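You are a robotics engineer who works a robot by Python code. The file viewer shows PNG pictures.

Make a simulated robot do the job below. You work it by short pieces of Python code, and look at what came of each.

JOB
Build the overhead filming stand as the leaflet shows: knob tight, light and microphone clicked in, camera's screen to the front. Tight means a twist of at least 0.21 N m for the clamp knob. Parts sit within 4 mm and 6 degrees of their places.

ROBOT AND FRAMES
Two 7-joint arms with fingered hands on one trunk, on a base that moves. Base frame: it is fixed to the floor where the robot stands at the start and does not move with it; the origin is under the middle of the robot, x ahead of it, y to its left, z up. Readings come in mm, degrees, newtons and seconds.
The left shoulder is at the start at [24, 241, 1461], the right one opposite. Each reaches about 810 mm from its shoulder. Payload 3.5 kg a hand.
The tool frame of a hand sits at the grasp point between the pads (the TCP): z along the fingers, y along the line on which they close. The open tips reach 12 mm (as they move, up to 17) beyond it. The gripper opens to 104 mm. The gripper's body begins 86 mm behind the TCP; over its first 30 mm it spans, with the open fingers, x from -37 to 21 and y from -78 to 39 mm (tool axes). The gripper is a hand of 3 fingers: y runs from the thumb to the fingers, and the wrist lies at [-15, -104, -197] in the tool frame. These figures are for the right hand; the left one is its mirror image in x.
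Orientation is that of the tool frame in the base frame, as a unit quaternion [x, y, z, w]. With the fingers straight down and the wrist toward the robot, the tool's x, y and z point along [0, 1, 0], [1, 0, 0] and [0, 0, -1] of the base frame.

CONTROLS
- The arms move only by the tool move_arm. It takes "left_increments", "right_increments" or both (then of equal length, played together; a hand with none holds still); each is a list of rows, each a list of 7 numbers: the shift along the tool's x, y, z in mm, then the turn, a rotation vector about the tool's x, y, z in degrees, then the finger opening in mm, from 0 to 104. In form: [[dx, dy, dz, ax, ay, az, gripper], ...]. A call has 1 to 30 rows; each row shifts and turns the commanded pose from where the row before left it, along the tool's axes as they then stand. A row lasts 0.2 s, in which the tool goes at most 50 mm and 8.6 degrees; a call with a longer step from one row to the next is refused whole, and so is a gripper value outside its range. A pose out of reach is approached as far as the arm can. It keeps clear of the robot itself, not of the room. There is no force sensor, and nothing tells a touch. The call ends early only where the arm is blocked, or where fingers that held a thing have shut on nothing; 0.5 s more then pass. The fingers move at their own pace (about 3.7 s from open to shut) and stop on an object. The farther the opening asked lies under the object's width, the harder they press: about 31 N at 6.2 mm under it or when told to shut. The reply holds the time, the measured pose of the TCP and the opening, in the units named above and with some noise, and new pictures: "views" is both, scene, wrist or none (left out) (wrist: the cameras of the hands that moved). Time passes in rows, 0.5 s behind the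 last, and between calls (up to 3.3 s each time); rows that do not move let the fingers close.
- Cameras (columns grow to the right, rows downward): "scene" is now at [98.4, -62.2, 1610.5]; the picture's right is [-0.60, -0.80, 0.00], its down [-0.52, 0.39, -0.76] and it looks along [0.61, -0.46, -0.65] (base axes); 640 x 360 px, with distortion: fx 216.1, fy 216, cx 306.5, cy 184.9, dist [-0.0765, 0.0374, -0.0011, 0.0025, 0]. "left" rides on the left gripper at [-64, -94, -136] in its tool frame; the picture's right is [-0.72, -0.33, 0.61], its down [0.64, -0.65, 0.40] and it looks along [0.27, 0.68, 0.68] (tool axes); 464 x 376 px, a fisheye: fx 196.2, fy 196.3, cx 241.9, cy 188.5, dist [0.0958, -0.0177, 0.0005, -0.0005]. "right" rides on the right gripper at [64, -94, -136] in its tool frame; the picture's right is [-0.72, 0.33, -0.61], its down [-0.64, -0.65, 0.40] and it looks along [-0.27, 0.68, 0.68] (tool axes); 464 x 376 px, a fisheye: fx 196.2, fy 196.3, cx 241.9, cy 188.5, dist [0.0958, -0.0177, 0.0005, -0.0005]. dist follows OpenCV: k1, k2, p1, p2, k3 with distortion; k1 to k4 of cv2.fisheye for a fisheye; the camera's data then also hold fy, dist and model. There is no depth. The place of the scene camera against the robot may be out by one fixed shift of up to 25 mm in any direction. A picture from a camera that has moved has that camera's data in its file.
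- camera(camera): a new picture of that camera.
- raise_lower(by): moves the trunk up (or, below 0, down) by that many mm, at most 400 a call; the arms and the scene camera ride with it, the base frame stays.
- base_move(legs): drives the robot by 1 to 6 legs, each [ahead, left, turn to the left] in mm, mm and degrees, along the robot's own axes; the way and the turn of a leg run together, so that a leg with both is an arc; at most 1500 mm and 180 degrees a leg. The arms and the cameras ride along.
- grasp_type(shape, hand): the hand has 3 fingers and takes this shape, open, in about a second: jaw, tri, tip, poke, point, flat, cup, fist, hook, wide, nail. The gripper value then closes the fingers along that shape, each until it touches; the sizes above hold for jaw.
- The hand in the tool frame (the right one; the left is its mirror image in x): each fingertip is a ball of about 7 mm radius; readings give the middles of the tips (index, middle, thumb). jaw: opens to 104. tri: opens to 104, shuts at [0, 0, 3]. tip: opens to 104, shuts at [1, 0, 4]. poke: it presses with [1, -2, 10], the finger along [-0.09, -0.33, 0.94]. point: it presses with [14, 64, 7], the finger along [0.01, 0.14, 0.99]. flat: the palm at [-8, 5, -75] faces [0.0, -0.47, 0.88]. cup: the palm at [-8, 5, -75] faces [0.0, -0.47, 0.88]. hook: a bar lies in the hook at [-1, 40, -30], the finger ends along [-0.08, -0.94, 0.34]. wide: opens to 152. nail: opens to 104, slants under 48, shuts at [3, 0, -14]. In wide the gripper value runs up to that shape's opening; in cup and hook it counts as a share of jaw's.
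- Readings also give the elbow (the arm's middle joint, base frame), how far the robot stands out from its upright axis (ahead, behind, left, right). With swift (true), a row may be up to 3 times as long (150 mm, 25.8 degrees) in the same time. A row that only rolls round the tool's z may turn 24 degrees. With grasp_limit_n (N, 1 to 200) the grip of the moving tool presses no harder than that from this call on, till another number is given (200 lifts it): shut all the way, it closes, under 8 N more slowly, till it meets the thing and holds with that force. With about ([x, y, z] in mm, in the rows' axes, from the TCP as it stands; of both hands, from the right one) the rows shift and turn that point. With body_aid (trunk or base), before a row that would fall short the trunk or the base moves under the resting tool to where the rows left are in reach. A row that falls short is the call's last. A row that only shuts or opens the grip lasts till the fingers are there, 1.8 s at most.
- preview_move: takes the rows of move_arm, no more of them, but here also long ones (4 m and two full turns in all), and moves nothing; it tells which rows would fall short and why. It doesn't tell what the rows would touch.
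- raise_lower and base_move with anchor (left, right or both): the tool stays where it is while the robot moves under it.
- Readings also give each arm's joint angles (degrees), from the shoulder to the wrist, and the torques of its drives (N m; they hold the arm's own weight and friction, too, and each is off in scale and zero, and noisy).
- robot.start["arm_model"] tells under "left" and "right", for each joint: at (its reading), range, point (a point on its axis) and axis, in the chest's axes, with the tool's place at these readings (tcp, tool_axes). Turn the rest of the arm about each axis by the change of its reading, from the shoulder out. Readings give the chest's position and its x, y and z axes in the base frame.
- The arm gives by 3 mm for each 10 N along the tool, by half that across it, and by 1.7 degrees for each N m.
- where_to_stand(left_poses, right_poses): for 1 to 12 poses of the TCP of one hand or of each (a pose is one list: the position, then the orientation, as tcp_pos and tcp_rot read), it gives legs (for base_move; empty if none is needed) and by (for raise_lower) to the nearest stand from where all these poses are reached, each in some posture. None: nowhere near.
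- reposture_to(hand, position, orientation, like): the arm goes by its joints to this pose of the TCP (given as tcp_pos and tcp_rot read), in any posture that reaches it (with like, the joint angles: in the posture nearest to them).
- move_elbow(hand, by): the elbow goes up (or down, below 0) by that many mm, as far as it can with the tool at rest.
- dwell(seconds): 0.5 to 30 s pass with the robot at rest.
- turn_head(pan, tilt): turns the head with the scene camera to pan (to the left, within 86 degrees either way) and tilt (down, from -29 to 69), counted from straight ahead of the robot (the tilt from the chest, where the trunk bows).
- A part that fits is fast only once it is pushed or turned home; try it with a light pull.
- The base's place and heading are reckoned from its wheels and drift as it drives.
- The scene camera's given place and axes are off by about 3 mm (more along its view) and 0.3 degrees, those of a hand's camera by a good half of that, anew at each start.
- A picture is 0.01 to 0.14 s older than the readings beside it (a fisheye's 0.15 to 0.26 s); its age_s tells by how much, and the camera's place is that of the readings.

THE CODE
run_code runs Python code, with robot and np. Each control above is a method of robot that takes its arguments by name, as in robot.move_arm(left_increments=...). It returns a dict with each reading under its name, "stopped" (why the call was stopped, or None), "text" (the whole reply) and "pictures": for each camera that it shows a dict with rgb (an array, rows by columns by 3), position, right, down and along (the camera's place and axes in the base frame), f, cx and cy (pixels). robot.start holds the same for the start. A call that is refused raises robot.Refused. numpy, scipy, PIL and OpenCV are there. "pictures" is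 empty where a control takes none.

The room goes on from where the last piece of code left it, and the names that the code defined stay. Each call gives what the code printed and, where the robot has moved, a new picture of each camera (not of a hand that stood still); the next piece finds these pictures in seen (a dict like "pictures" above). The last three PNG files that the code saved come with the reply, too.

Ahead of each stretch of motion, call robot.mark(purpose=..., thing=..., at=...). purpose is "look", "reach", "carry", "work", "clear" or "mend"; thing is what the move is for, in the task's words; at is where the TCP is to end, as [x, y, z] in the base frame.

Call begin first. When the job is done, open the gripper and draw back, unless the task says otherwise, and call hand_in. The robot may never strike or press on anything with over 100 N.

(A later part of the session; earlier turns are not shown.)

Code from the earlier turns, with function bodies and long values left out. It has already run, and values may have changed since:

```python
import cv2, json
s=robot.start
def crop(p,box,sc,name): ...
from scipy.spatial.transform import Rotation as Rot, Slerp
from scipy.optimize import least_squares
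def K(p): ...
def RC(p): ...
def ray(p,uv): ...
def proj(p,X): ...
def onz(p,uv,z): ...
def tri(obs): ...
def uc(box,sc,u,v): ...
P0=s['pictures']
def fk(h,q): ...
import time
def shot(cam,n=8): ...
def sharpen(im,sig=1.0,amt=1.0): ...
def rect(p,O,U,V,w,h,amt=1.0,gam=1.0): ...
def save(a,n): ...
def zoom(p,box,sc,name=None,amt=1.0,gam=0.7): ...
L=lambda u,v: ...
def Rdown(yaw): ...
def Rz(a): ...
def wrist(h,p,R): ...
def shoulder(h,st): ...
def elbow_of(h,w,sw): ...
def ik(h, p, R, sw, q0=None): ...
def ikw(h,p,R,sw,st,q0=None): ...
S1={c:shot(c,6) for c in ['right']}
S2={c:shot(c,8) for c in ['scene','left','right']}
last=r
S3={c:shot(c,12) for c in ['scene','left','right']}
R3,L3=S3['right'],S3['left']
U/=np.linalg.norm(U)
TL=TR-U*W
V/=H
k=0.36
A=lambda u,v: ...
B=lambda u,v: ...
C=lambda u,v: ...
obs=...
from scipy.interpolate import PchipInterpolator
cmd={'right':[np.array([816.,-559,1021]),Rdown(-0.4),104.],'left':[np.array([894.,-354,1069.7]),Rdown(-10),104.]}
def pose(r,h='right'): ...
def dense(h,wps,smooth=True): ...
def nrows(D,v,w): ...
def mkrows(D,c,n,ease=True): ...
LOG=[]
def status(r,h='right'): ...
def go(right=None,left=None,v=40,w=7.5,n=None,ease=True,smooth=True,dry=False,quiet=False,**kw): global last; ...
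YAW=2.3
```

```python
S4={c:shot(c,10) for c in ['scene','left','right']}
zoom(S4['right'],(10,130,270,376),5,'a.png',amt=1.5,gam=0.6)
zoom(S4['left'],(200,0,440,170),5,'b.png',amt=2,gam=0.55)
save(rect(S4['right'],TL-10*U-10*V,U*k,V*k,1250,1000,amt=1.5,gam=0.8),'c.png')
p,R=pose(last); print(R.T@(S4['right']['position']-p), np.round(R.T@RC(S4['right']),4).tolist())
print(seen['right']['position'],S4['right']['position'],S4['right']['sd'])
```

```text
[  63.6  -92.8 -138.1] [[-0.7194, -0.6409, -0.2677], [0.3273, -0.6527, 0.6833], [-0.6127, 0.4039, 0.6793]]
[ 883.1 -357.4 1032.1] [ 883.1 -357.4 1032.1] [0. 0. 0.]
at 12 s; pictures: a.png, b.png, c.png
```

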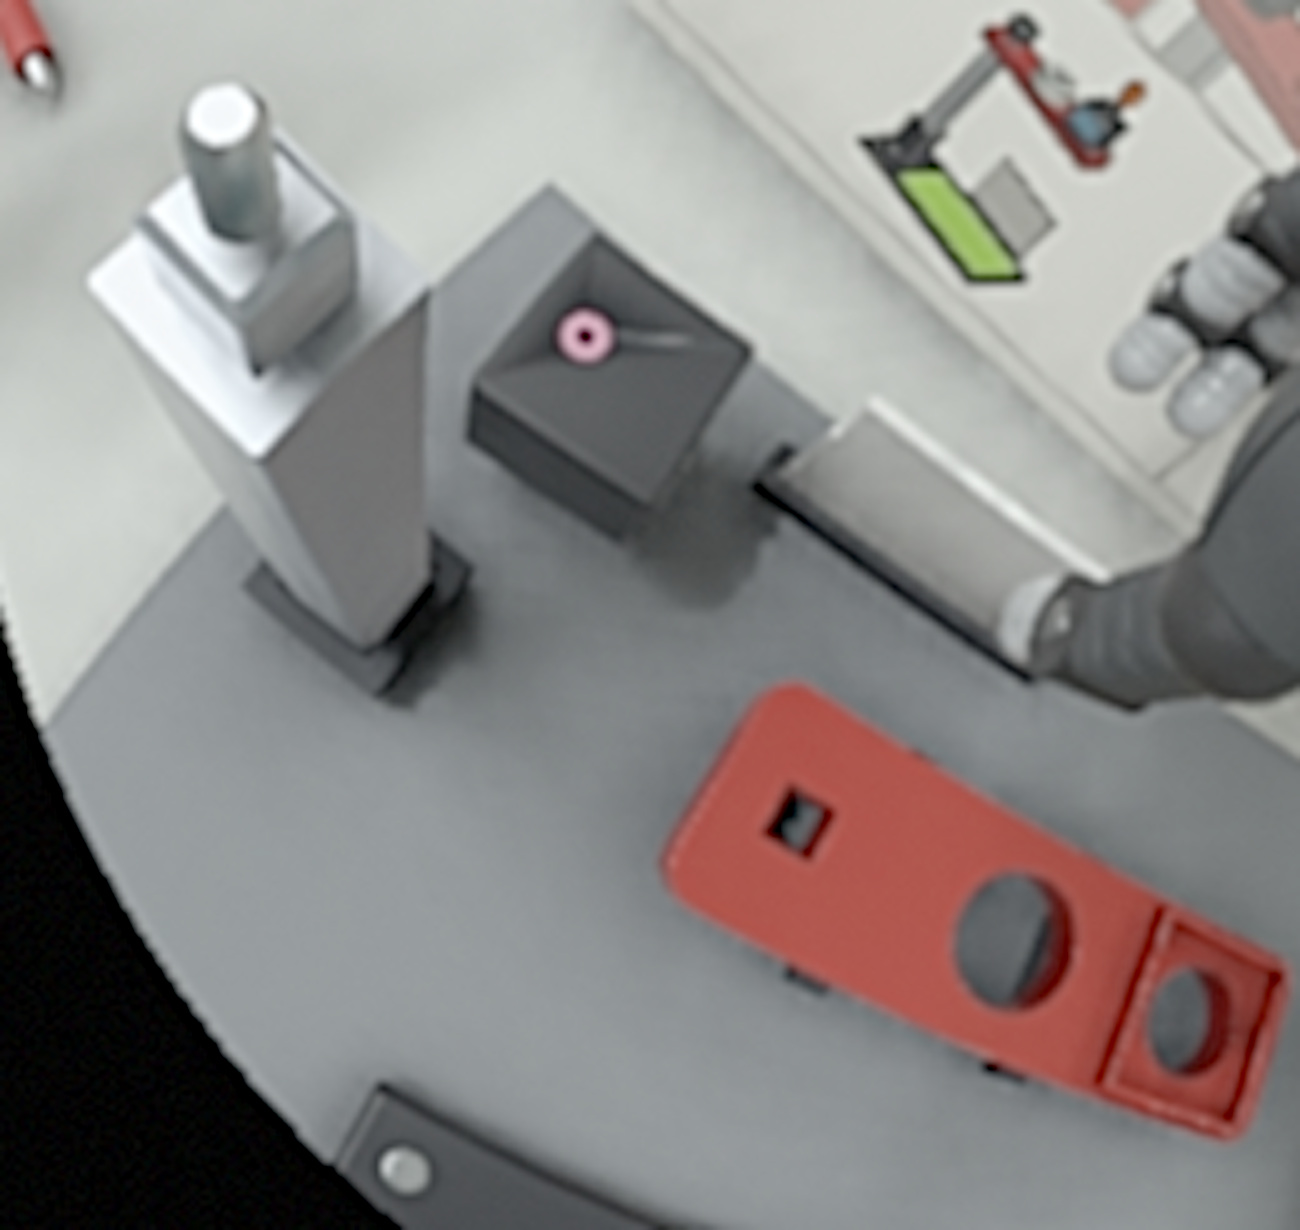

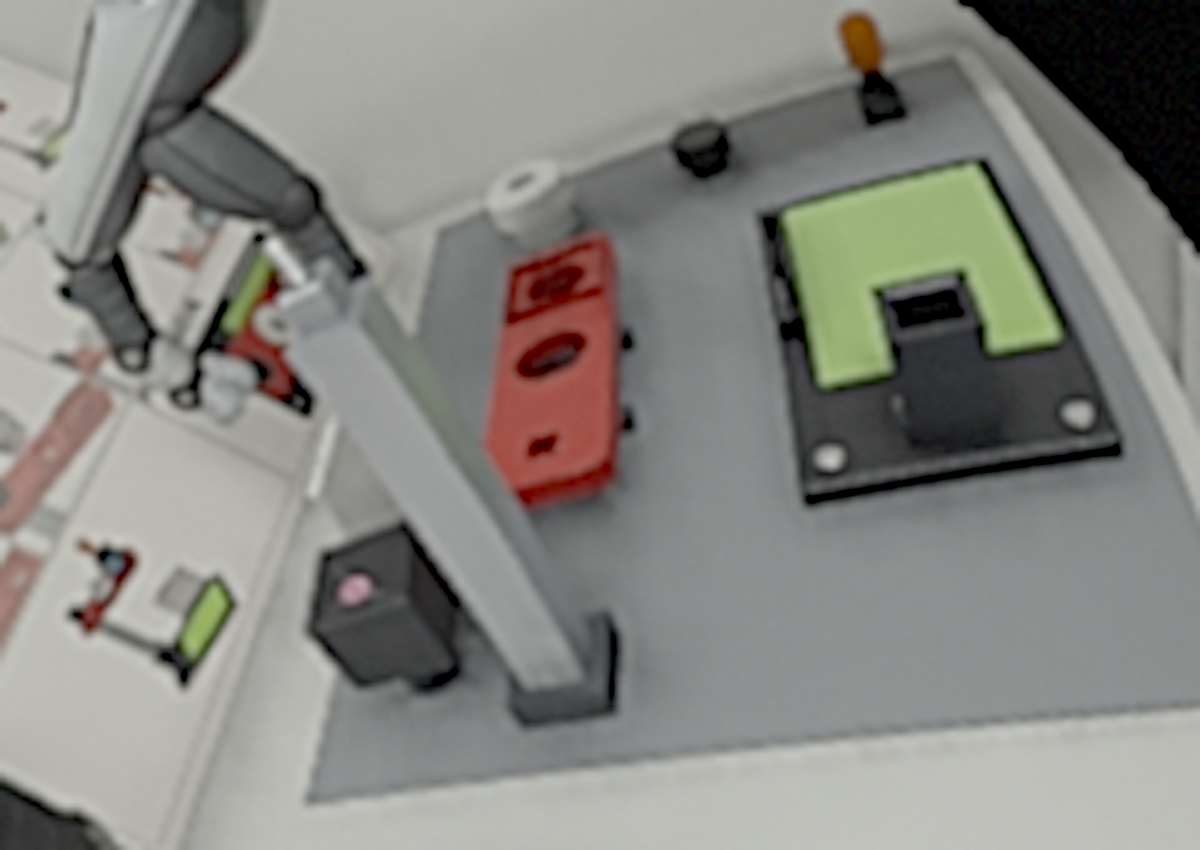

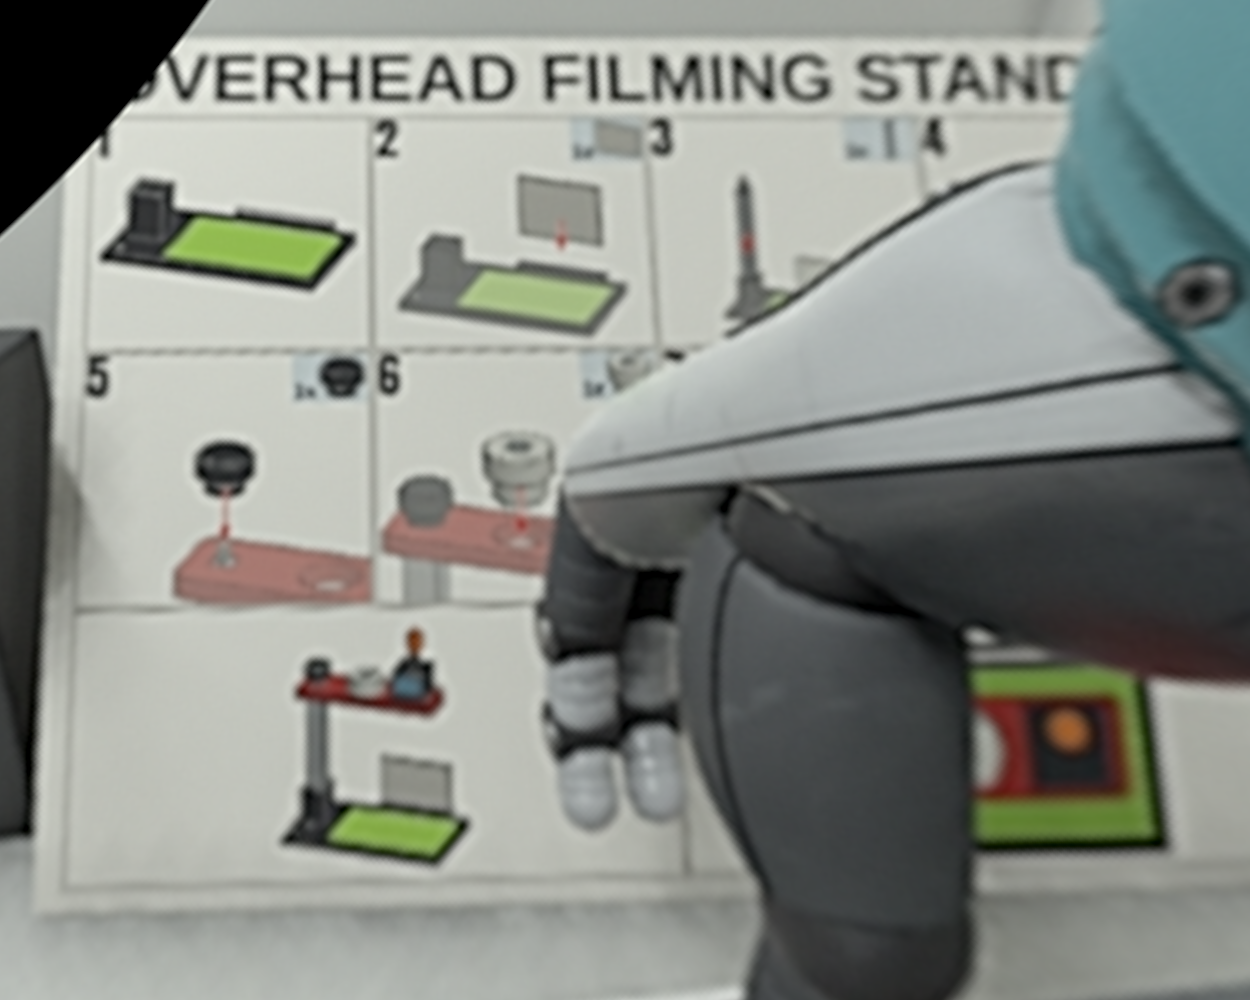

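```python
def patch(p,X,n,rad,res):
    n=np.array(n,float); n/=np.linalg.norm(n)
    u=np.array([np.sin(np.radians(YAW)),-np.cos(np.radians(YAW)),0]); u-=n*(u@n); u/=np.linalg.norm(u); v=np.cross(u,n)
    m=int(round(rad/res)); g=np.arange(-m,m+1)*res; jj,ii=np.meshgrid(g,g)
    uv=proj(p,np.array(X)+jj[...,None]*u+ii[...,None]*v).astype(np.float32)
    return cv2.remap(p['rgbf'],uv[...,0],uv[...,1],cv2.INTER_CUBIC),jj,ii,u,v
from scipy.ndimage import map_coordinates
def samp(p,uv):
    if 'spl' not in p:
        from scipy.ndimage import spline_filter
        p['spl']=[spline_filter(p['rgbf'][...,c].astype(float),3) for c in range(3)]
    return np.stack([map_coordinates(p['spl'][c],[uv[...,1],uv[...,0]],order=3,prefilter=False,mode='nearest') for c in range(3)],-1)
def symc(p,X,n,rad,search=4):
    _,jj,ii,u,v=patch(p,X,n,rad,rad/8); m=(jj**2+ii**2<=rad**2)&((ii>0)|((ii==0)&(jj>0)))
    D=jj[m][:,None]*u+ii[m][:,None]*v
    def f(x):
        c=np.array(X)+x[0]*u+x[1]*v; a=samp(p,proj(p,c+D)); b=samp(p,proj(p,c-D))
        return (a-b).ravel()/(np.std(np.r_[a,b],0).mean()+1)
    g=np.arange(-search,search+.1,1.); best=min(((np.sum(f((a,b))**2),a,b) for a in g for b in g))
    r=least_squares(f,best[1:],diff_step=None,x_scale=1.0)
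    c=np.array(X)+r.x[0]*u+r.x[1]*v
    return proj(p,c),float(np.sqrt(np.mean(r.fun**2))),c
VIEWS={}
for nm,S in (('2',S2),('3',S3),('4',S4)):
    for c in S: S[c]['cam']=c; VIEWS[c[0]+nm]=S[c]
del VIEWS['s3']
A4=lambda u,v:(S4['right'],uc((10,130),5,u,v)); B4=lambda u,v:(S4['left'],uc((200,0),5,u,v))
up=[0,0,1]; ln=np.cross(V,U); ln*=-np.sign(ln[0])
F={'screwB':[tri([A(105,977),A4(405,1170)])[0],up,7],'screwF':[tri([(R3,(52.5,238)),B4(1077,413)])[0],up,7],'pink':[tri([A(336,396),A4(585,336)])[0],up,8],
 'sq':[tri([A(461,768),A4(800,822)])[0],up,10],
 'lring':[tri([(R3,uc((180,140),6,281,150)),B(423,104),C(472,51)])[0],ln,14],
 'lor':[tri([(R3,uc((180,140),6,357,205)),(S4['right'],(312.5,258))])[0],ln,9],
 'blue':[tri([A(394,77),(S4['right'],(138.5,88))])[0],[-0.8,0,0.6],13],'red':[tri([A(322,20),(S4['right'],(121,73))])[0],[-0.8,0,0.6],13],
 'light':[tri([(R3,uc((40,180),6,1116,269)),(S4['right'],(296,342))])[0],up,12]}
OB={}
tiles=[]
for f,(X,n,rad) in F.items():
    row=[]
    for vn,p in VIEWS.items():
        X0=X.copy()
        if vn[0]=='s':
            uv=proj(p,X)-np.array([-1.8,4.2])*(1 if vn=='s4' else .8); d=ray(p,uv); X0=p['position']+d*((X-p['position'])@np.array(n))/(d@np.array(n))
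        uv,e,c=symc(p,X0,n,rad,5); OB[f,vn]=(uv,e)
        t=cv2.resize(np.clip(patch(p,c,n,rad*2,rad/30)[0],0,255).astype(np.uint8),(121,121)); cv2.drawMarker(t,(60,60),(0,255,255),0,8); cv2.putText(t,'%s %.2f'%(vn,e),(2,12),0,0.45,(255,255,0)); row.append(t)
    tiles.append(np.hstack(row)); print(f,X)
save(np.vstack(tiles),'a.png')
```

```text
screwB [ 813.1 -393.2  809. ]
screwF [ 730.8 -397.8  812.3]
pink [ 955.5 -327.1  852.1]
sq [ 914.9 -421.   819.2]
lring [1055.2 -557.5  857.6]
lor [1069.7 -596.4  845.6]
blue [1097.3 -209.2  826.7]
red [1120.4 -148.   803.1]
light [ 940.  -628.3  825.8]
at 12 s; pictures: a.png
```

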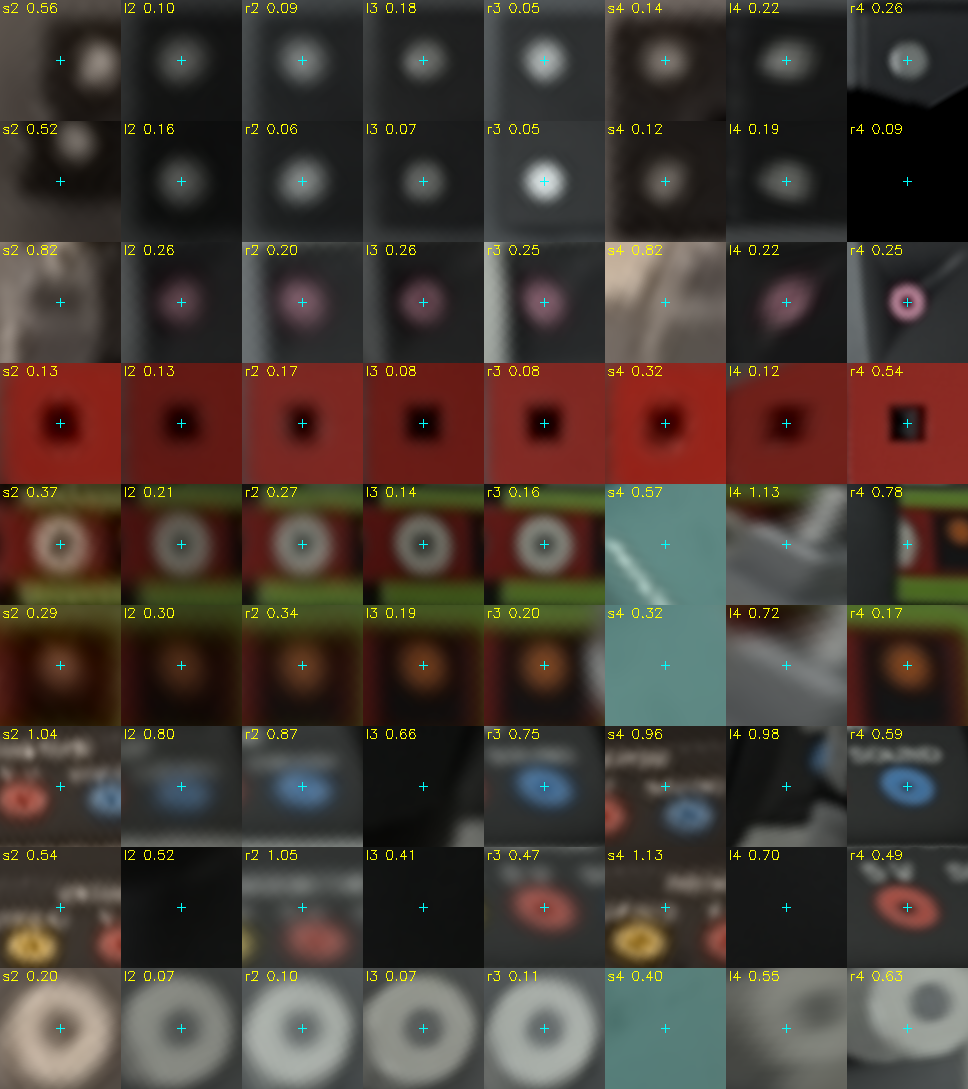

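```python
PAR={}; PRI={}; CUR={}; PTS=[]; EDG={}
def par(n,v,sd=None):
    PAR[n]=np.atleast_1d(np.array(v,float))
    if sd is not None: PRI[n]=(PAR[n].copy(),np.broadcast_to(np.array(sd,float),PAR[n].shape).copy())
par('m_right',[0]*7,[1.8,1.8,2.5,.2,.2,.2,.3]); par('m_left',[0]*7,[1.8,1.8,2.5,.2,.2,.2,.3]); par('m_scene',[0]*7,[3,3,5,.35,.35,.35,.5]); par('s_shift',[0,0,0],15)
def addview(n,p):
    VIEWS[n]=p; par('v_'+n,[0]*6,[.5,.5,.5,.06,.06,.06])
for n,p in list(VIEWS.items()): addview(n,p)
def corr(p,P=PAR,vn=None):
    m=P['m_'+p['cam']]; R=RC(p); u_,_,vt=np.linalg.svd(R); R=u_@vt
    pos=p['position']+R@m[:3]; R=R@Rot.from_rotvec(m[3:6],degrees=True).as_matrix()
    if p['cam']=='scene': pos=pos+P['s_shift']
    if vn: v=P['v_'+vn]; pos=pos+v[:3]; R=Rot.from_rotvec(v[3:],degrees=True).as_matrix()@R
    q=dict(p); q.update(position=pos,right=R[:,0],down=R[:,1],along=R[:,2],f=p['f']*(1+m[6]/100),fy=p['fy']*(1+m[6]/100)); return q
def VW(vn,P=PAR): return corr(VIEWS[vn],P,vn)
def seg(a,b): return lambda P,t: a(P)[None]*(1-t[:,None])+b(P)[None]*t[:,None]
def rectdef(name,f):
    # f(P)->(x,y,z,yaw,half x,half y); edges F (front), B, L, R
    def cn(sx,sy):
        def g(P):
            x,y,z,a,hx,hy=f(P); a=np.radians(a); c,s_=np.cos(a),np.sin(a)
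            return np.array([x+c*sx*hx-s_*sy*hy,y+s_*sx*hx+c*sy*hy,z])
        return g
    CUR[name+'F']=seg(cn(-1,1),cn(-1,-1)); CUR[name+'B']=seg(cn(1,1),cn(1,-1)); CUR[name+'L']=seg(cn(-1,1),cn(1,1)); CUR[name+'R']=seg(cn(-1,-1),cn(1,-1))
def circdef(name,f):
    def g(P,t):
        x,y,z,r=f(P); a=2*np.pi*t; return np.c_[x+r*np.cos(a),y+r*np.sin(a),np.full(len(t),z)]
    CUR[name]=g
def measure(vn,cn,t0=.12,t1=.88,sr=2.5,ch=None,ming=3,sd=0.25,step=2.5):
    samp(VIEWS[vn],np.zeros((1,2))); p=VW(vn); f=CUR[cn]
    tt=np.linspace(t0,t1,30); Lp=np.linalg.norm(np.diff(proj(p,f(PAR,tt)),axis=0),axis=1).sum()
    t=np.linspace(t0,t1,int(np.clip(Lp/step,3,14))); uv=proj(p,f(PAR,t)); d=proj(p,f(PAR,t+1e-3))-uv; d/=np.linalg.norm(d,axis=1)[:,None]; nn=np.c_[-d[:,1],d[:,0]]
    o=np.arange(-sr,sr+.01,.05); out=[]; Hh,Ww=p['rgb'].shape[:2]
    for i in range(len(t)):
        if not(3<uv[i,0]<Ww-4 and 3<uv[i,1]<Hh-4): continue
        if p['cam']!='scene' and np.hypot(uv[i,0]-p['cx'],uv[i,1]-p['cy'])>232: continue
        pr=np.mean([samp(p,uv[i]+a*d[i]+o[:,None]*nn[i]) for a in(-1,0,1)],0); g=np.gradient(pr,.05,axis=0)
        gm=np.linalg.norm(g,axis=1)/1.73 if ch is None else np.abs(g@np.array(ch))
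        j=np.argmax(gm)
        if 0<j<len(o)-1 and gm[j]>ming: out.append(np.r_[t[i],uv[i]+o[j]*nn[i],nn[i],np.sign(g[j].sum())])
    if out: EDG[vn,cn]=(np.array(out),sd)
    else: EDG.pop((vn,cn),None)
for c in ['right','left','scene']: par('b_'+c,0,.15)
def resid(P,keys,pts,split=False):
    cache={}; out={}
    def gv(vn):
        if vn not in cache: cache[vn]=VW(vn,P)
        return cache[vn]
    for (vn,cn) in keys:
        E,sd=EDG[vn,cn]; out[vn,cn]=(np.sum((proj(gv(vn),CUR[cn](P,E[:,0]))-E[:,1:3])*E[:,3:5],1)-E[:,5]*P['b_'+VIEWS[vn]['cam']][0])/(1 if split else sd)
    for vn,pn,uv,sd in pts:
        X=P[pn][:3] if pn in P else CUR[pn](P,np.zeros(1))[0]
        out[vn,pn]=(proj(gv(vn),X)-uv)/(1 if split else sd)
    return out if split else np.concatenate(list(out.values()))
SD={}
def solve(names,sel=lambda vn,cn:True,show=True):
    keys=[k for k in EDG if sel(*k)]; pts=[p for p in PTS if sel(p[0],p[1])]
    sz=np.cumsum([0]+[len(PAR[n]) for n in names])
    def un(x):
        P=dict(PAR)
        for i,n in enumerate(names): P[n]=x[sz[i]:sz[i+1]]
        return P
    def f(x):
        P=un(x); r=resid(P,keys,pts); r=np.sign(r)*np.sqrt(4*np.log1p(r*r/4))
        return np.concatenate([r]+[(P[n]-PRI[n][0])/PRI[n][1] for n in names if n in PRI])
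    r=least_squares(f,np.concatenate([PAR[n] for n in names]),x_scale='jac',max_nfev=25,ftol=1e-5)
    PAR.update(un(r.x)); sd=np.sqrt(np.diag(np.linalg.pinv(r.jac.T@r.jac)))
    for i,n in enumerate(names):
        SD[n]=sd[sz[i]:sz[i+1]]
        if show is True or (show and n in show): print(n,np.round(PAR[n],2).tolist(),'+-',np.round(SD[n],2).tolist())
    print('rms',round(float(np.sqrt(np.mean(r.fun**2))),2),'bad:',{k:np.round(v if len(v)==2 else v.mean(),1).tolist() for k,v in resid(PAR,keys,pts,True).items() if np.sqrt(np.mean(v**2))>0.55})
def overlay(vn,curves,box,sc,name=None,gam=0.6,amt=1.2,pts=()):
    p=VW(vn) if isinstance(vn,str) else vn; im=zoom(p,box,sc,None,amt,gam).copy()
    for cn in CUR:
        if any(cn.startswith(c) for c in curves):
            uv=(proj(p,CUR[cn](PAR,np.linspace(0,1,40)))-box[:2]+.5)*sc-.5
            cv2.polylines(im,[np.round(uv*16).astype(np.int32)],False,(0,255,255),1,cv2.LINE_AA,4)
            if isinstance(vn,str) and (vn,cn) in EDG:
                for e in EDG[vn,cn][0]: cv2.circle(im,tuple(np.round((e[1:3]-box[:2]+.5)*sc-.5).astype(int).tolist()),2,(255,255,0),-1)
    for X in pts: cv2.drawMarker(im,tuple(np.round((proj(p,X)-box[:2]+.5)*sc-.5).astype(int).tolist()),(255,0,255),0,12)
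    if name: save(im,name)
    return im
good={'screwB':'l2 r2 l3 r3 s4 l4 r4','screwF':'l2 r2 l3 r3 s4 l4','pink':'l2 r2 l3 r3 l4 r4','sq':'s2 l2 r2 l3 r3 s4 l4 r4','lring':'s2 l2 r2 l3 r3','lor':'s2 l2 r2 l3 r3 r4','light':'s2 l2 r2 l3 r3'}
for f,vs in good.items():
    par('p_'+f,F[f][0])
    for vn in vs.split(): PTS.append((vn,'p_'+f,OB[f,vn][0],0.15 if f!='light' else .3))
def allnames(): return list(PAR)
solve(allnames(),show=False)
g=[onz(VW('r3'),uc((40,180),6,*x),PAR['p_screwB'][2]) for x in [(378,209),(745,463),(603,728),(187,458)]]; print(np.array(g))
par('green',np.r_[np.mean(g,0),YAW,np.linalg.norm(g[0]-g[3])/2,np.linalg.norm(g[0]-g[1])/2]); rectdef('green',lambda P:P['green'])
m1=tri([(VW('r4'),A4(551,183)[1]),(VW('l4'),B4(305,803)[1])]); print(m1)
m3=onz(VW('r3'),uc((40,180),6,1245,229),m1[0][2]); m2=onz(VW('s4'),C(378,935)[1],m1[0][2]); print(m2,m3)
par('mat',np.r_[(m2+m3)/2,YAW,np.linalg.norm(m1[0]-m2)/2,np.linalg.norm(m1[0]-m3)/2]); rectdef('mat',lambda P:P['mat'])
for it in range(2):
    for vn in VIEWS:
        for e in 'FBLR':
            if not(e=='B') and not (vn=='l4' and e=='L'): measure(vn,'green'+e,ming=10)
            elif e=='B': measure(vn,'green'+e,.05,.2,ming=10)
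            measure(vn,'mat'+e,.04,.96,ming=10)
    t=time.time(); solve(allnames(),show=it==1); print(time.time()-t)
```

```text
rms 0.44 bad: {}
[[ 811.3 -432.2  813.4]
 [ 816.9 -557.8  813.4]
 [ 732.9 -561.7  813.4]
 [ 728.1 -435.6  813.4]]
(array([ 997.6, -284.3,  802.6]), [[-0.2, 0.3], [-0.3, 0.0]])
[ 698.9 -296.8  802.6] [1015.7 -686.8  802.6]
rms 0.64 bad: {('s2', 'matB'): 0.6, ('r3', 'matR'): -0.0, ('s4', 'matB'): -0.1, ('s4', 'matR'): -2.1, ('l4', 'matR'): -0.1}
2.223466634750366
m_right [0.48, 1.05, -3.99, -0.01, 0.07, 0.14, -0.1] +- [1.18, 1.13, 1.47, 0.09, 0.07, 0.09, 0.19]
m_left [1.09, -1.73, 3.9, -0.03, 0.11, 0.18, 0.15] +- [1.15, 1.09, 1.52, 0.07, 0.09, 0.08, 0.16]
m_scene [1.04, -1.18, -1.45, -0.43, -0.04, 0.07, -0.14] +- [2.65, 2.57, 3.91, 0.15, 0.14, 0.11, 0.34]
s_shift [-9.05, 13.42, 5.94] +- [3.25, 3.32, 4.32]
v_s2 [-0.11, 0.08, 0.14, -0.0, 0.02, 0.01] +- [0.48, 0.48, 0.47, 0.05, 0.05, 0.05]
v_l2 [0.13, -0.04, -0.59, -0.01, -0.02, 0.02] +- [0.43, 0.42, 0.4, 0.05, 0.05, 0.04]
v_r2 [-0.07, -0.54, 0.34, -0.11, -0.01, -0.03] +- [0.42, 0.41, 0.4, 0.05, 0.05, 0.04]
v_l3 [0.28, -0.05, -0.36, 0.03, -0.0, 0.0] +- [0.41, 0.41, 0.34, 0.05, 0.05, 0.04]
v_r3 [0.08, 0.24, 0.41, 0.03, -0.04, 0.03] +- [0.38, 0.38, 0.33, 0.05, 0.05, 0.04]
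v_s4 [0.1, -0.07, -0.14, 0.01, -0.0, -0.01] +- [0.48, 0.48, 0.47, 0.06, 0.05, 0.05]
v_l4 [-0.24, 0.12, 0.85, 0.0, 0.04, -0.03] +- [0.46, 0.46, 0.41, 0.05, 0.05, 0.05]
v_r4 [-0.17, 0.26, -0.66, 0.07, 0.04, -0.02] +- [0.4, 0.4, 0.4, 0.05, 0.05, 0.05]
b_right [0.27] +- [0.06]
b_left [0.29] +- [0.06]
b_scene [0.08] +- [0.04]
p_screwB [810.3, -392.12, 812.76] +- [1.15, 1.02, 1.58]
p_screwF [730.37, -395.33, 813.01] +- [1.21, 1.08, 1.58]
p_pink [951.11, -327.9, 858.18] +- [1.05, 0.97, 1.58]
p_sq [911.43, -420.13, 822.91] +- [1.11, 1.0, 1.59]
p_lring [1063.84, -558.41, 844.47] +- [1.45, 1.13, 1.9]
p_lor [1064.66, -595.12, 849.52] +- [1.3, 1.14, 1.65]
p_light [937.63, -627.96, 833.03] +- [1.6, 1.47, 2.54]
green [771.45, -496.09, 811.05, 2.27, 41.5, 62.49] +- [1.24, 1.08, 1.59, 0.13, 0.14, 0.15]
mat [856.47, -490.58, 800.91, 2.28, 150.54, 202.24] +- [1.2, 1.05, 1.58, 0.1, 0.28, 0.37]
rms 0.68 bad: {('s2', 'matB'): 0.6, ('l2', 'matL'): 0.2, ('r2', 'matL'): 0.1, ('r3', 'matR'): -0.0, ('s4', 'matB'): -0.1, ('s4', 'matR'): -2.0, ('l4', 'matB'): 0.1, ('l4', 'matR'): -0.1, ('r4', 'matB'): 0.1}
1.484616756439209
at 12 s; pictures: none, as the robot has not moved
```

```python
for k_ in [('s4','matR'),('s2','matB')]: EDG.pop(k_,None)
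def T_(*o): return tri([(VW(v),uv) for v,uv in o])
a3=lambda u,v:('r3',A(u,v)[1]); b3=lambda u,v:('l3',B(u,v)[1]); a4=lambda u,v:('r4',A4(u,v)[1]); b4=lambda u,v:('l4',B4(u,v)[1]); c4=lambda u,v:('s4',C(u,v)[1]); d3=lambda u,v:('r3',uc((40,180),6,u,v))
for n,o in dict(cardTL=[a3(533,457),b3(236,594),a4(872,402),b4(313,495)],cardTR=[a3(755,630),b3(396,413),c4(376,207)],stud=[a4(222,117),b4(272,243),a3(229,97)],
  postFR=[a4(262,457),a3(207,218)],postFL=[a4(88,281),a3(146,180)],postBR=[a4(433,284),a3(272,195)],spigFR=[a4(243,305),a3(211,172)],holdFR=[a4(378,690),b4(605,612),a3(158,648)],
  sBR=[d3(253,205),b3(826,968)],sBL=[d3(192,150),b3(768,1028)],sFL=[d3(133,213),b3(826,1087)],sFR=[d3(197,267),b3(884,1024)],
  slotL=[d3(488,252),b3(841,750)],slotR=[d3(722,416),b3(1003,528)]).items(): print(n,*T_(*o))
p=VW('r4'); tp,tR=pose(last)
tips=[cmd['right'][0]+tR@np.array(t) for t in last['right_fingertips']]
im=overlay('r4',[],(190,170,290,280),10,pts=tips)
for X in tips:
    c=(proj(p,X)-[190,170]+.5)*10-.5; cv2.circle(im,tuple(c.astype(int).tolist()),int(7/np.linalg.norm(X-p['position'])*196*10),(0,255,255),1)
save(im,'a.png')
```

```text
cardTL [ 977.6 -376.8  862.6] [[0.2, -0.3], [-0.1, 0.0], [-0.0, 0.6], [0.1, 0.1]]
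cardTR [ 979.4 -454.5  863.6] [[-1.1, 0.3], [-0.3, -0.8], [0.1, -0.2]]
stud [ 897.4 -321.2  973.5] [[0.6, 0.8], [0.1, 0.1], [-0.1, -0.3]]
postFR [ 887.1 -332.9  955.6] [[-1.8, -0.4], [0.5, 0.2]]
postFL [ 887.1 -312.5  951.2] [[1.4, 0.9], [-0.3, -0.3]]
postBR [ 907.1 -330.5  950.5] [[-1.8, -0.2], [0.5, 0.1]]
spigFR [ 893.4 -325.   958.7] [[-0.7, -0.3], [0.2, 0.1]]
holdFR [ 883.  -337.8  815.3] [[-0.6, 0.2], [-0.1, 0.0], [0.3, 0.0]]
sBR [ 781.  -416.1  853.6] [[0.2, -0.0], [0.0, 0.2]]
sBL [ 781.  -395.7  852.9] [[0.1, -0.0], [0.0, 0.1]]
sFL [ 760.3 -395.9  853.3] [[-0.1, 0.0], [-0.0, -0.1]]
sFR [ 760.9 -416.4  854.9] [[0.0, -0.0], [0.0, 0.0]]
slotL [ 817.3 -464.1  825.1] [[-0.0, 0.0], [-0.0, -0.0]]
slotR [ 819.  -542.2  828.7] [[0.1, -0.0], [0.0, 0.1]]
at 12 s; pictures: a.png
```

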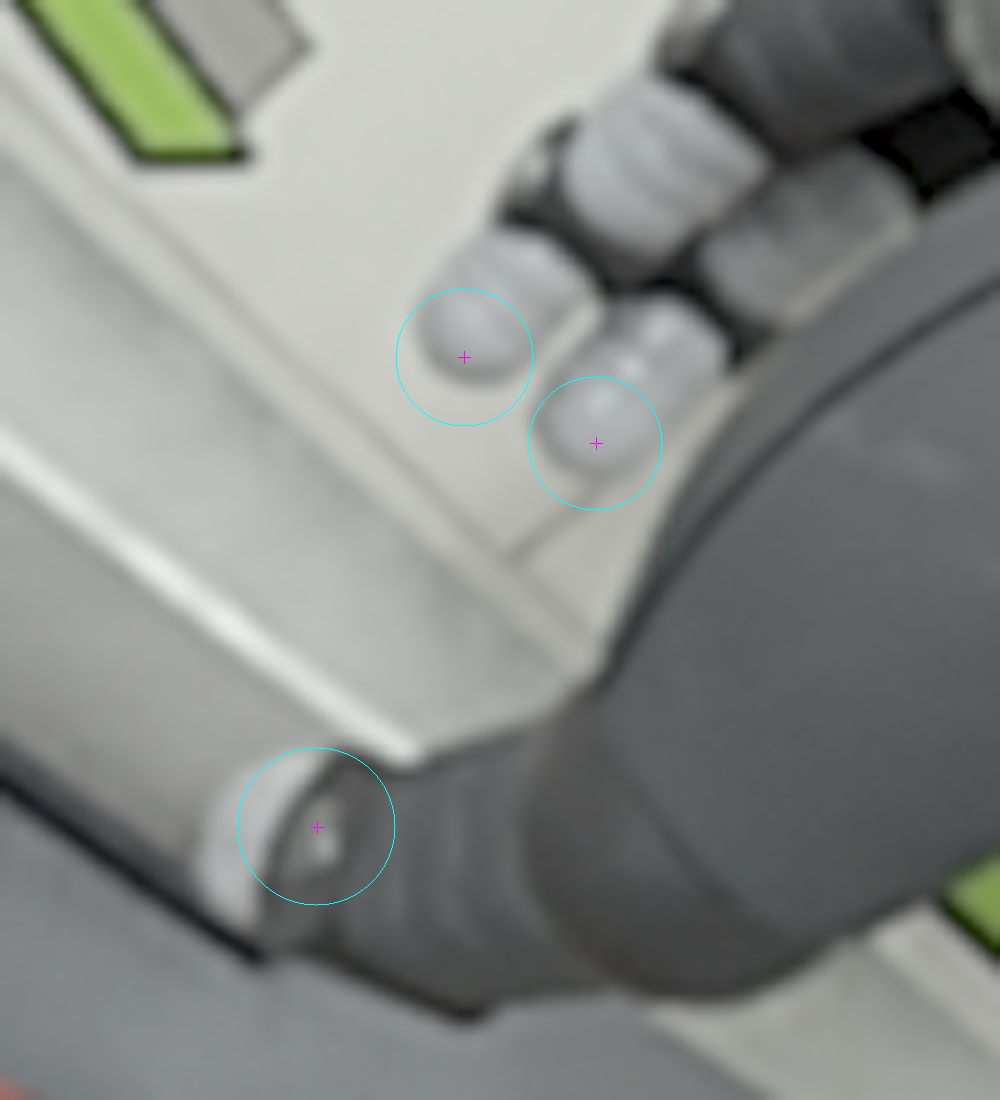

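```python
ct=[];rc=[]
for r_,p_ in [(s,P0['right']),(last,S4['right'])]:
    tp,tR=pose(r_); ct.append(tR.T@(p_['position']-tp)); rc.append(tR.T@RC(p_))
RCT=Rot.from_matrix(rc).mean().as_matrix(); CT=np.array([64,-94,-136.])
def tcp_of(p):
    R=Rot.from_matrix(RC(p)@RCT.T).as_matrix(); return p['position']-R@CT,R
for p_ in [P0['right'],S1['right'],S2['right'],S3['right'],S4['right']]: print(tcp_of(p_)[0])
def boxdef(name,f):
    # f(P)->(origin(3) of top centre, R, hx, hy, h)
    def cn(sx,sy,sz):
        def g(P):
            o,R,hx,hy,h=f(P); return o+R@np.array([sx*hx,sy*hy,-sz*h])
        return g
    for z,nm in((0,'T'),(1,'U')):
        CUR[name+nm+'F']=seg(cn(-1,1,z),cn(-1,-1,z)); CUR[name+nm+'B']=seg(cn(1,1,z),cn(1,-1,z)); CUR[name+nm+'L']=seg(cn(-1,1,z),cn(1,1,z)); CUR[name+nm+'R']=seg(cn(-1,-1,z),cn(1,-1,z))
    for sx,sy,nm in((-1,1,'FL'),(-1,-1,'FR'),(1,1,'BL'),(1,-1,'BR')): CUR[name+'V'+nm]=seg(cn(sx,sy,0),cn(sx,sy,1))
def RV(v): return Rot.from_rotvec(v,degrees=True).as_matrix()
par('card',[978.5,-416,862,0,0,YAW],[5,5,5,.2,1.5,2]); par('cardd',[2,39.5,60],[1,2,.01])
boxdef('card',lambda P:(P['card'][:3],RV(P['card'][3:]),*P['cardd']))
par('slot',[818,-503,825,2.2,40]); rectdef('slot',lambda P:(*P['slot'][:3],P['green'][3],*P['slot'][3:]))
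par('sock',[770.8,-406,853.5,10.5]); rectdef('sock',lambda P:(*P['sock'][:3],P['green'][3],P['sock'][3],P['sock'][3]))
def around(vn,X,r):
    c=np.round(proj(VW(vn),X)).astype(int); Hh,Ww=VIEWS[vn]['rgb'].shape[:2]
    x0=int(np.clip(c[0]-r,0,Ww-2*r)); y0=int(np.clip(c[1]-r,0,Hh-2*r)); return (x0,y0,x0+2*r,y0+2*r)
def multi(vns,curves,X,r,sc,name,cols=2,**kw):
    t=[overlay(v,curves,around(v,X,r),sc,**kw) for v in vns]
    while len(t)%cols: t.append(t[0]*0)
    save(np.vstack([np.hstack(t[i:i+cols]) for i in range(0,len(t),cols)]),name)
multi(['r3','l3','r4','l4'],['card'],[978,-416,840],38,8,'a.png')
multi(['r3','l3','s4','l4'],['slot','sock','green'],[790,-470,830],70,5,'b.png')
```

```text
[ 321.  -420.5 1047.9]
[ 432.1 -253.1 1180.9]
[ 816.7 -557.1 1179.8]
[ 817.3 -558.6 1020.3]
[ 980.5 -417.7  896.8]
at 12 s; pictures: a.png, b.png
```

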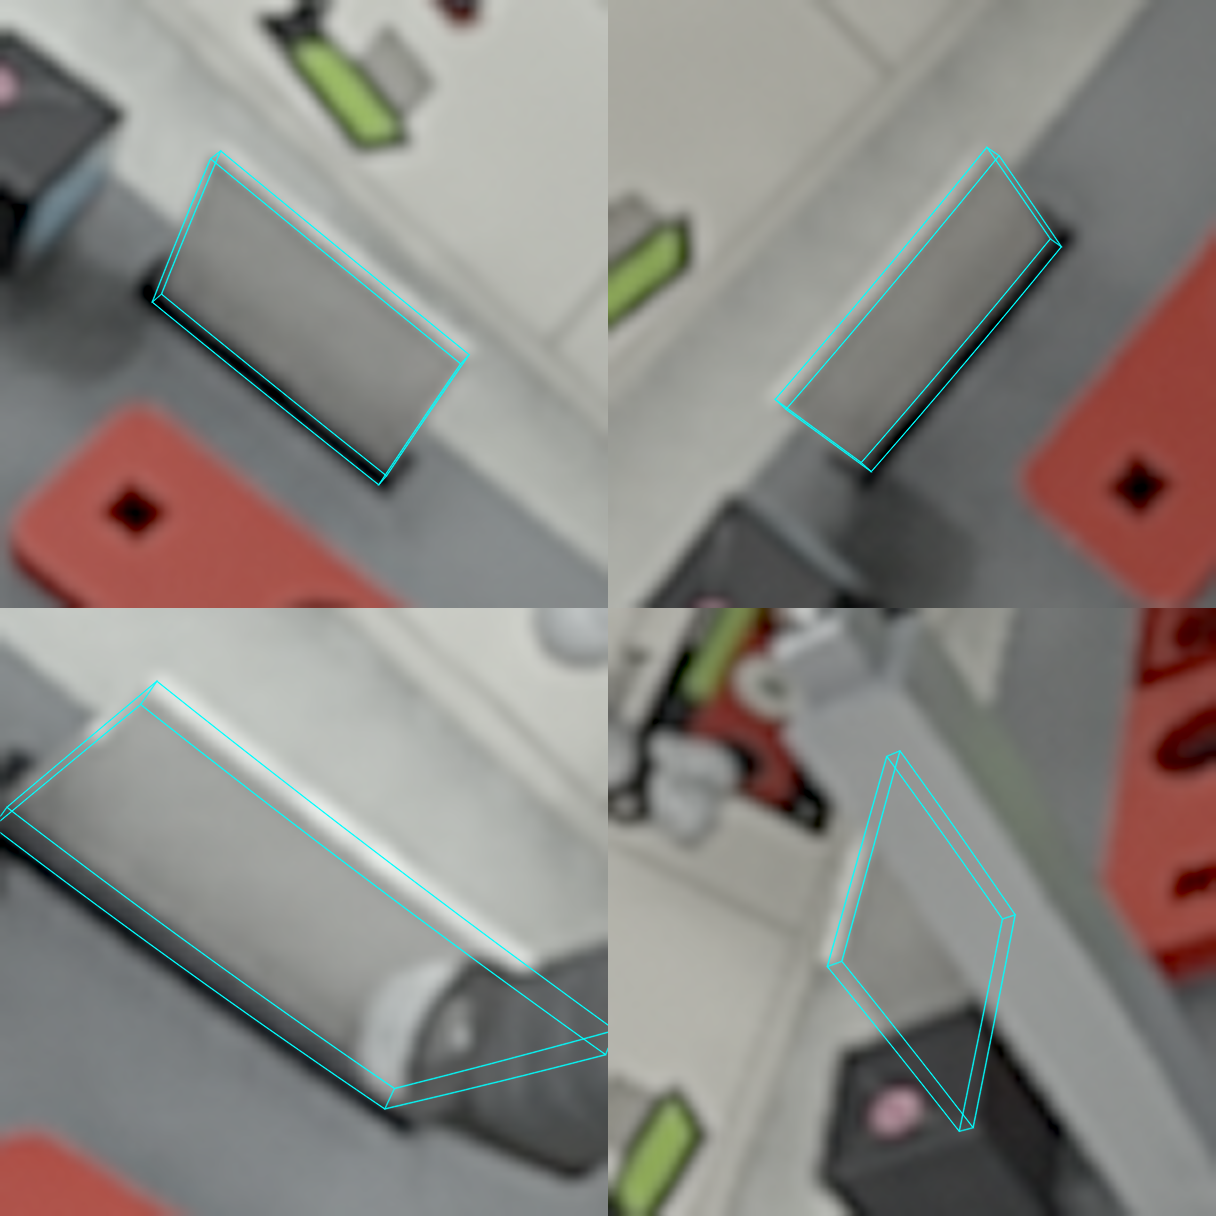

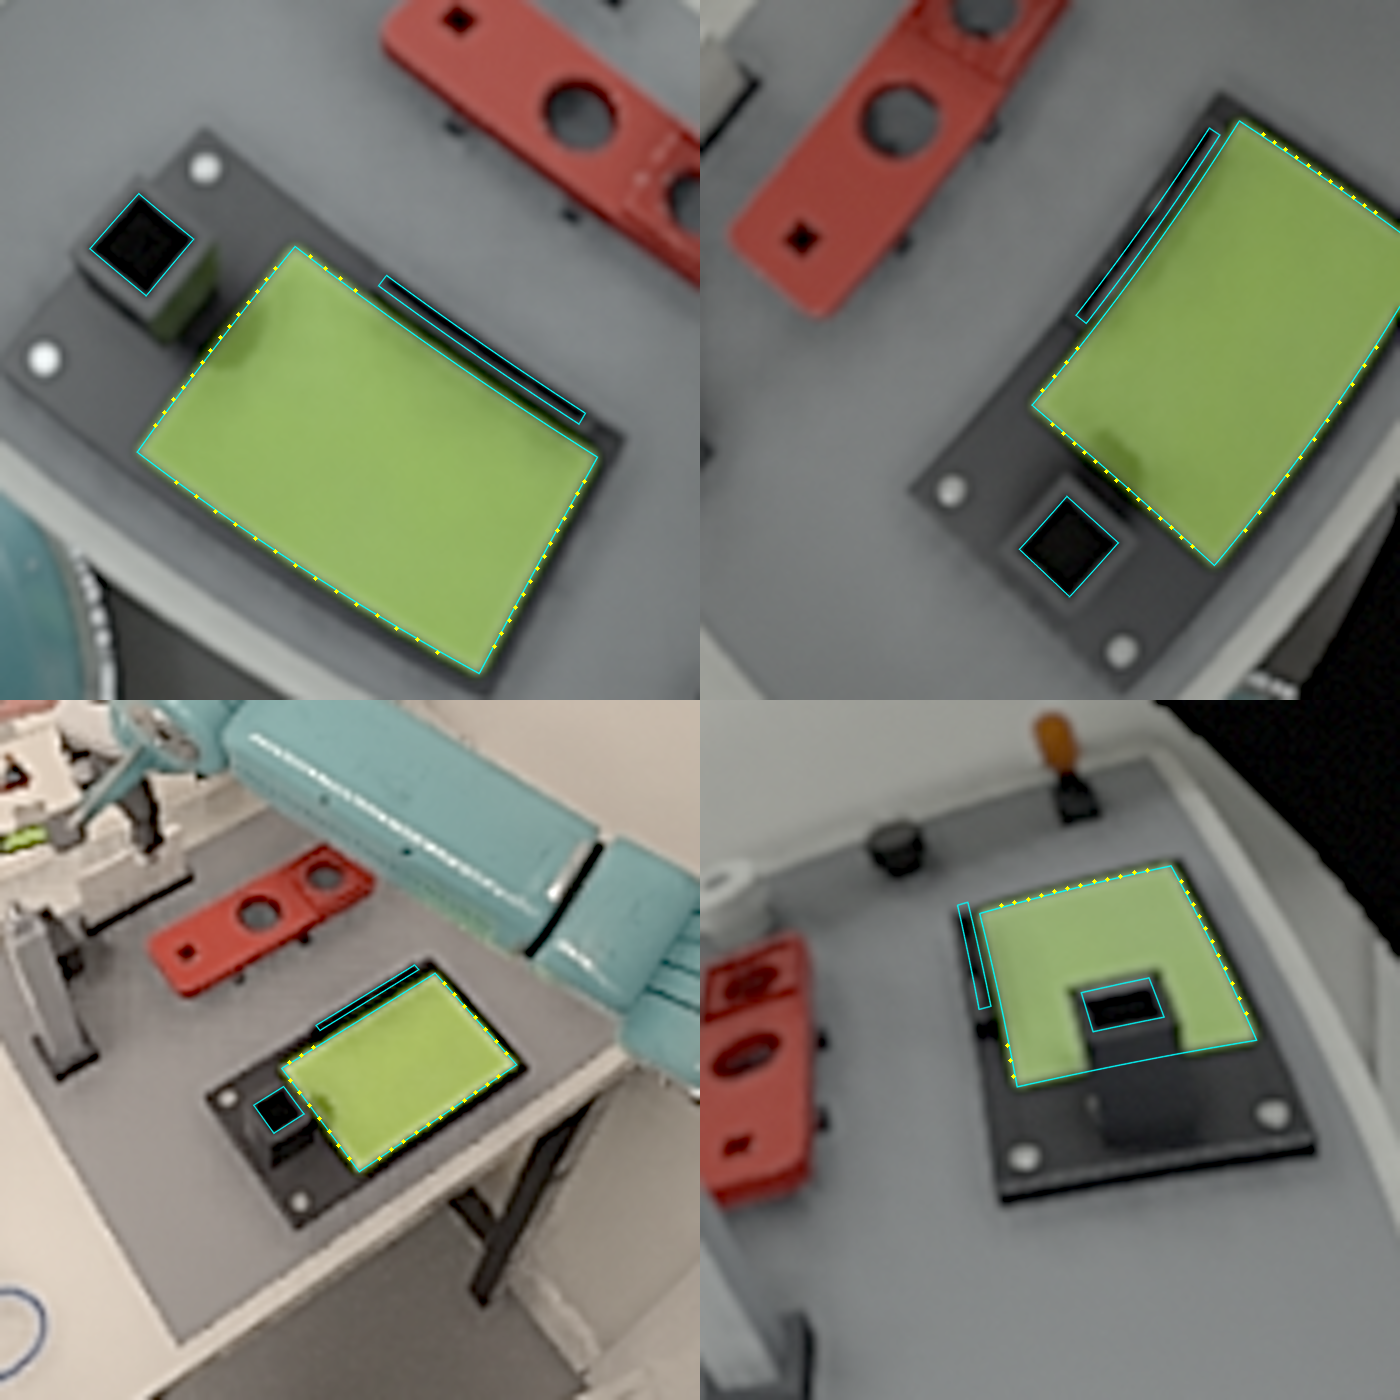

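```python
cmd['right'][0]+=np.array([1.0,1.0,0.3])
def grip(g,n=1,h='right',**kw):
    global last
    r=robot.move_arm(**{h+'_increments':[[0,0,0,0,0,0,g]]*n},**kw); last=r; cmd[h][2]=g; status(r,h); return r
NV=[4]; CM={}
def snap(cams=('right','left','scene'),n=8):
    NV[0]+=1; CM[NV[0]]=[np.copy(x) for x in cmd['right']]
    for c in cams:
        p=shot(c,n); p['cam']=c; addview(c[0]+str(NV[0]),p)
        if c!='right':
            prev=[v for v in VIEWS if v[0]==c[0] and v!=c[0]+str(NV[0]) and np.linalg.norm(VIEWS[v]['position']-p['position'])<0.3]
            if prev: PAR['v_'+c[0]+str(NV[0])]=PAR['v_'+prev[-1]].copy()
    if 'right' in cams:
        tp,tR=tcp_of(VIEWS['r%d'%NV[0]]); print('view',NV[0],'tcp from camera',tp,'minus cmd',tp-cmd['right'][0],np.round(Rot.from_matrix(tR@cmd['right'][1].T).as_rotvec(degrees=True),2).tolist())
robot.mark(purpose="reach",thing="backdrop card",at=[979.5,-416,852])
go(right=[([979.5,-416,852],Rdown(YAW),24)],v=20)
grip(0,grasp_limit_n=15)
snap()
multi(['r5','l5'],['card'],[978,-416,845],45,7,'a.png')
```

```text
r t 12.9 stop None pos [ 979.4 -415.1  850.5] err [-0.1  0.9 -1.5] rot err [0.08, -0.08, -0.03] open 22.8
   tips [[6.0, 13.8, 3.4], [-11.9, 19.0, 2.7], [0.2, -12.4, 1.7]] elbow [613.8, -534.2, 1058.9] q [36.8, 8.2, -39.5, 70.8, 11.6, -58.6, 24.5] tq [12.23, -1.31, 2.53, 3.91, -0.24, 0.47, 0.04] chest [458.7, -236.3, 1300.6]
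r t 14.2 stop None pos [ 979.7 -415.8  851.5] err [ 0.2  0.2 -0.5] rot err [0.09, -0.24, -0.03] open 0.0
   tips [[5.6, 5.7, 4.6], [-11.0, 6.9, 4.2], [-0.7, -8.5, 4.5]] elbow [613.8, -534.2, 1058.9] q [36.8, 8.2, -39.5, 70.9, 11.6, -58.7, 24.6] tq [11.99, -0.88, 2.31, 3.69, -0.26, 0.49, 0.03] chest [458.7, -236.2, 1300.6]
view 5 tcp from camera [ 980.  -415.5  852.3] minus cmd [0.5 0.5 0.3] [-0.08, -0.21, 0.12]
at 14 s; pictures: scene, right, a.png
```

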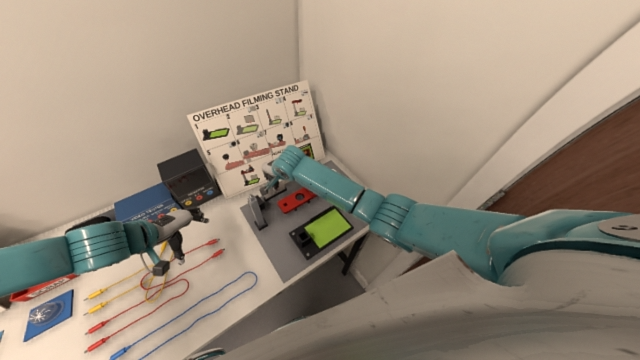

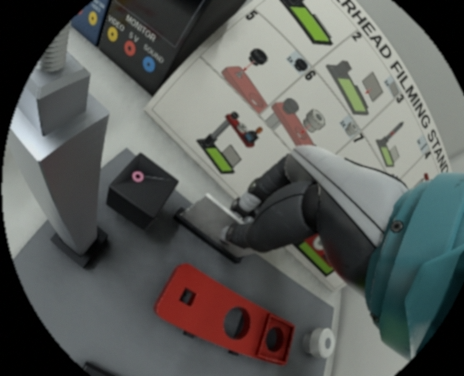

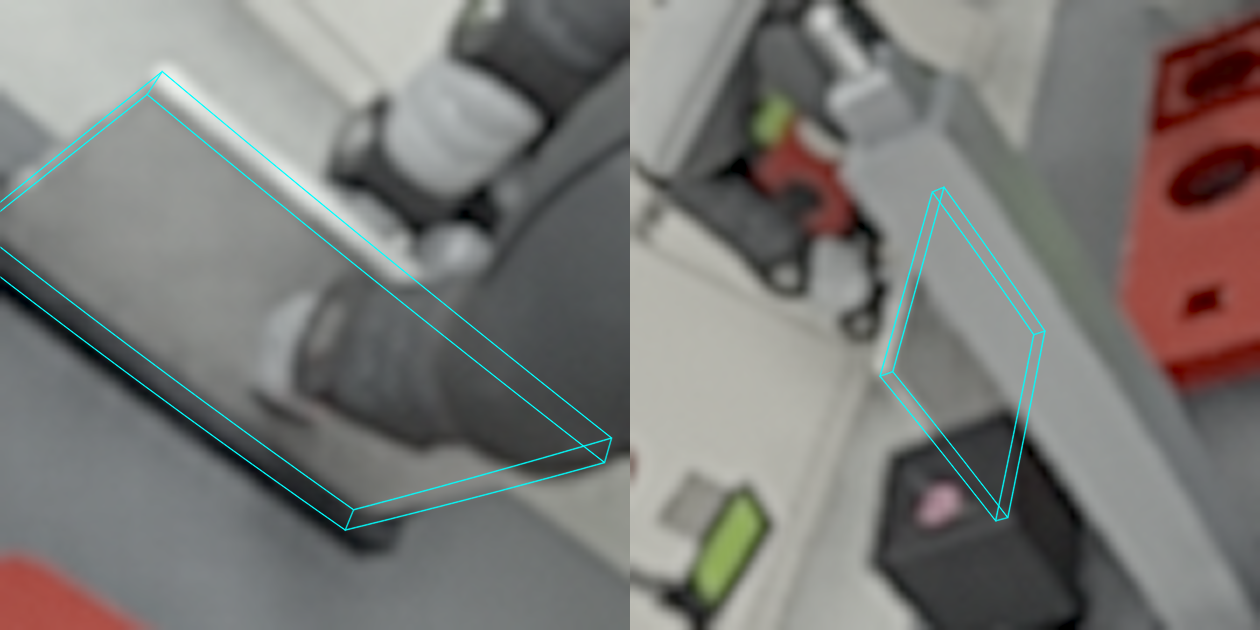

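```python
robot.mark(purpose="carry",thing="backdrop card",at=[819,-503,862])
go(right=[([979.5,-416,895],Rdown(YAW),0)],v=14)
snap()
multi(['r6','l6'],[],[978,-416,870],50,6,'a.png')
```

```text
r t 15.7 stop None pos [ 979.5 -415.9  894.5] err [ 0.   0.1 -0.5] rot err [0.09, -0.24, -0.03] open 0.0
   tips [[8.7, 5.3, 5.3], [-11.0, 6.9, 4.2], [1.5, -8.1, 3.2]] elbow [616.9, -544.9, 1065.6] q [38.2, 9.4, -38.3, 78.3, 12.9, -66.6, 24.4] tq [12.73, -0.75, 2.75, 3.9, -0.2, 0.42, 0.03] chest [458.8, -236.2, 1300.6]
view 6 tcp from camera [ 980.5 -416.6  895.2] minus cmd [ 1.  -0.6  0.2] [-0.06, -0.19, 0.11]
at 16 s; pictures: scene, right, a.png
```

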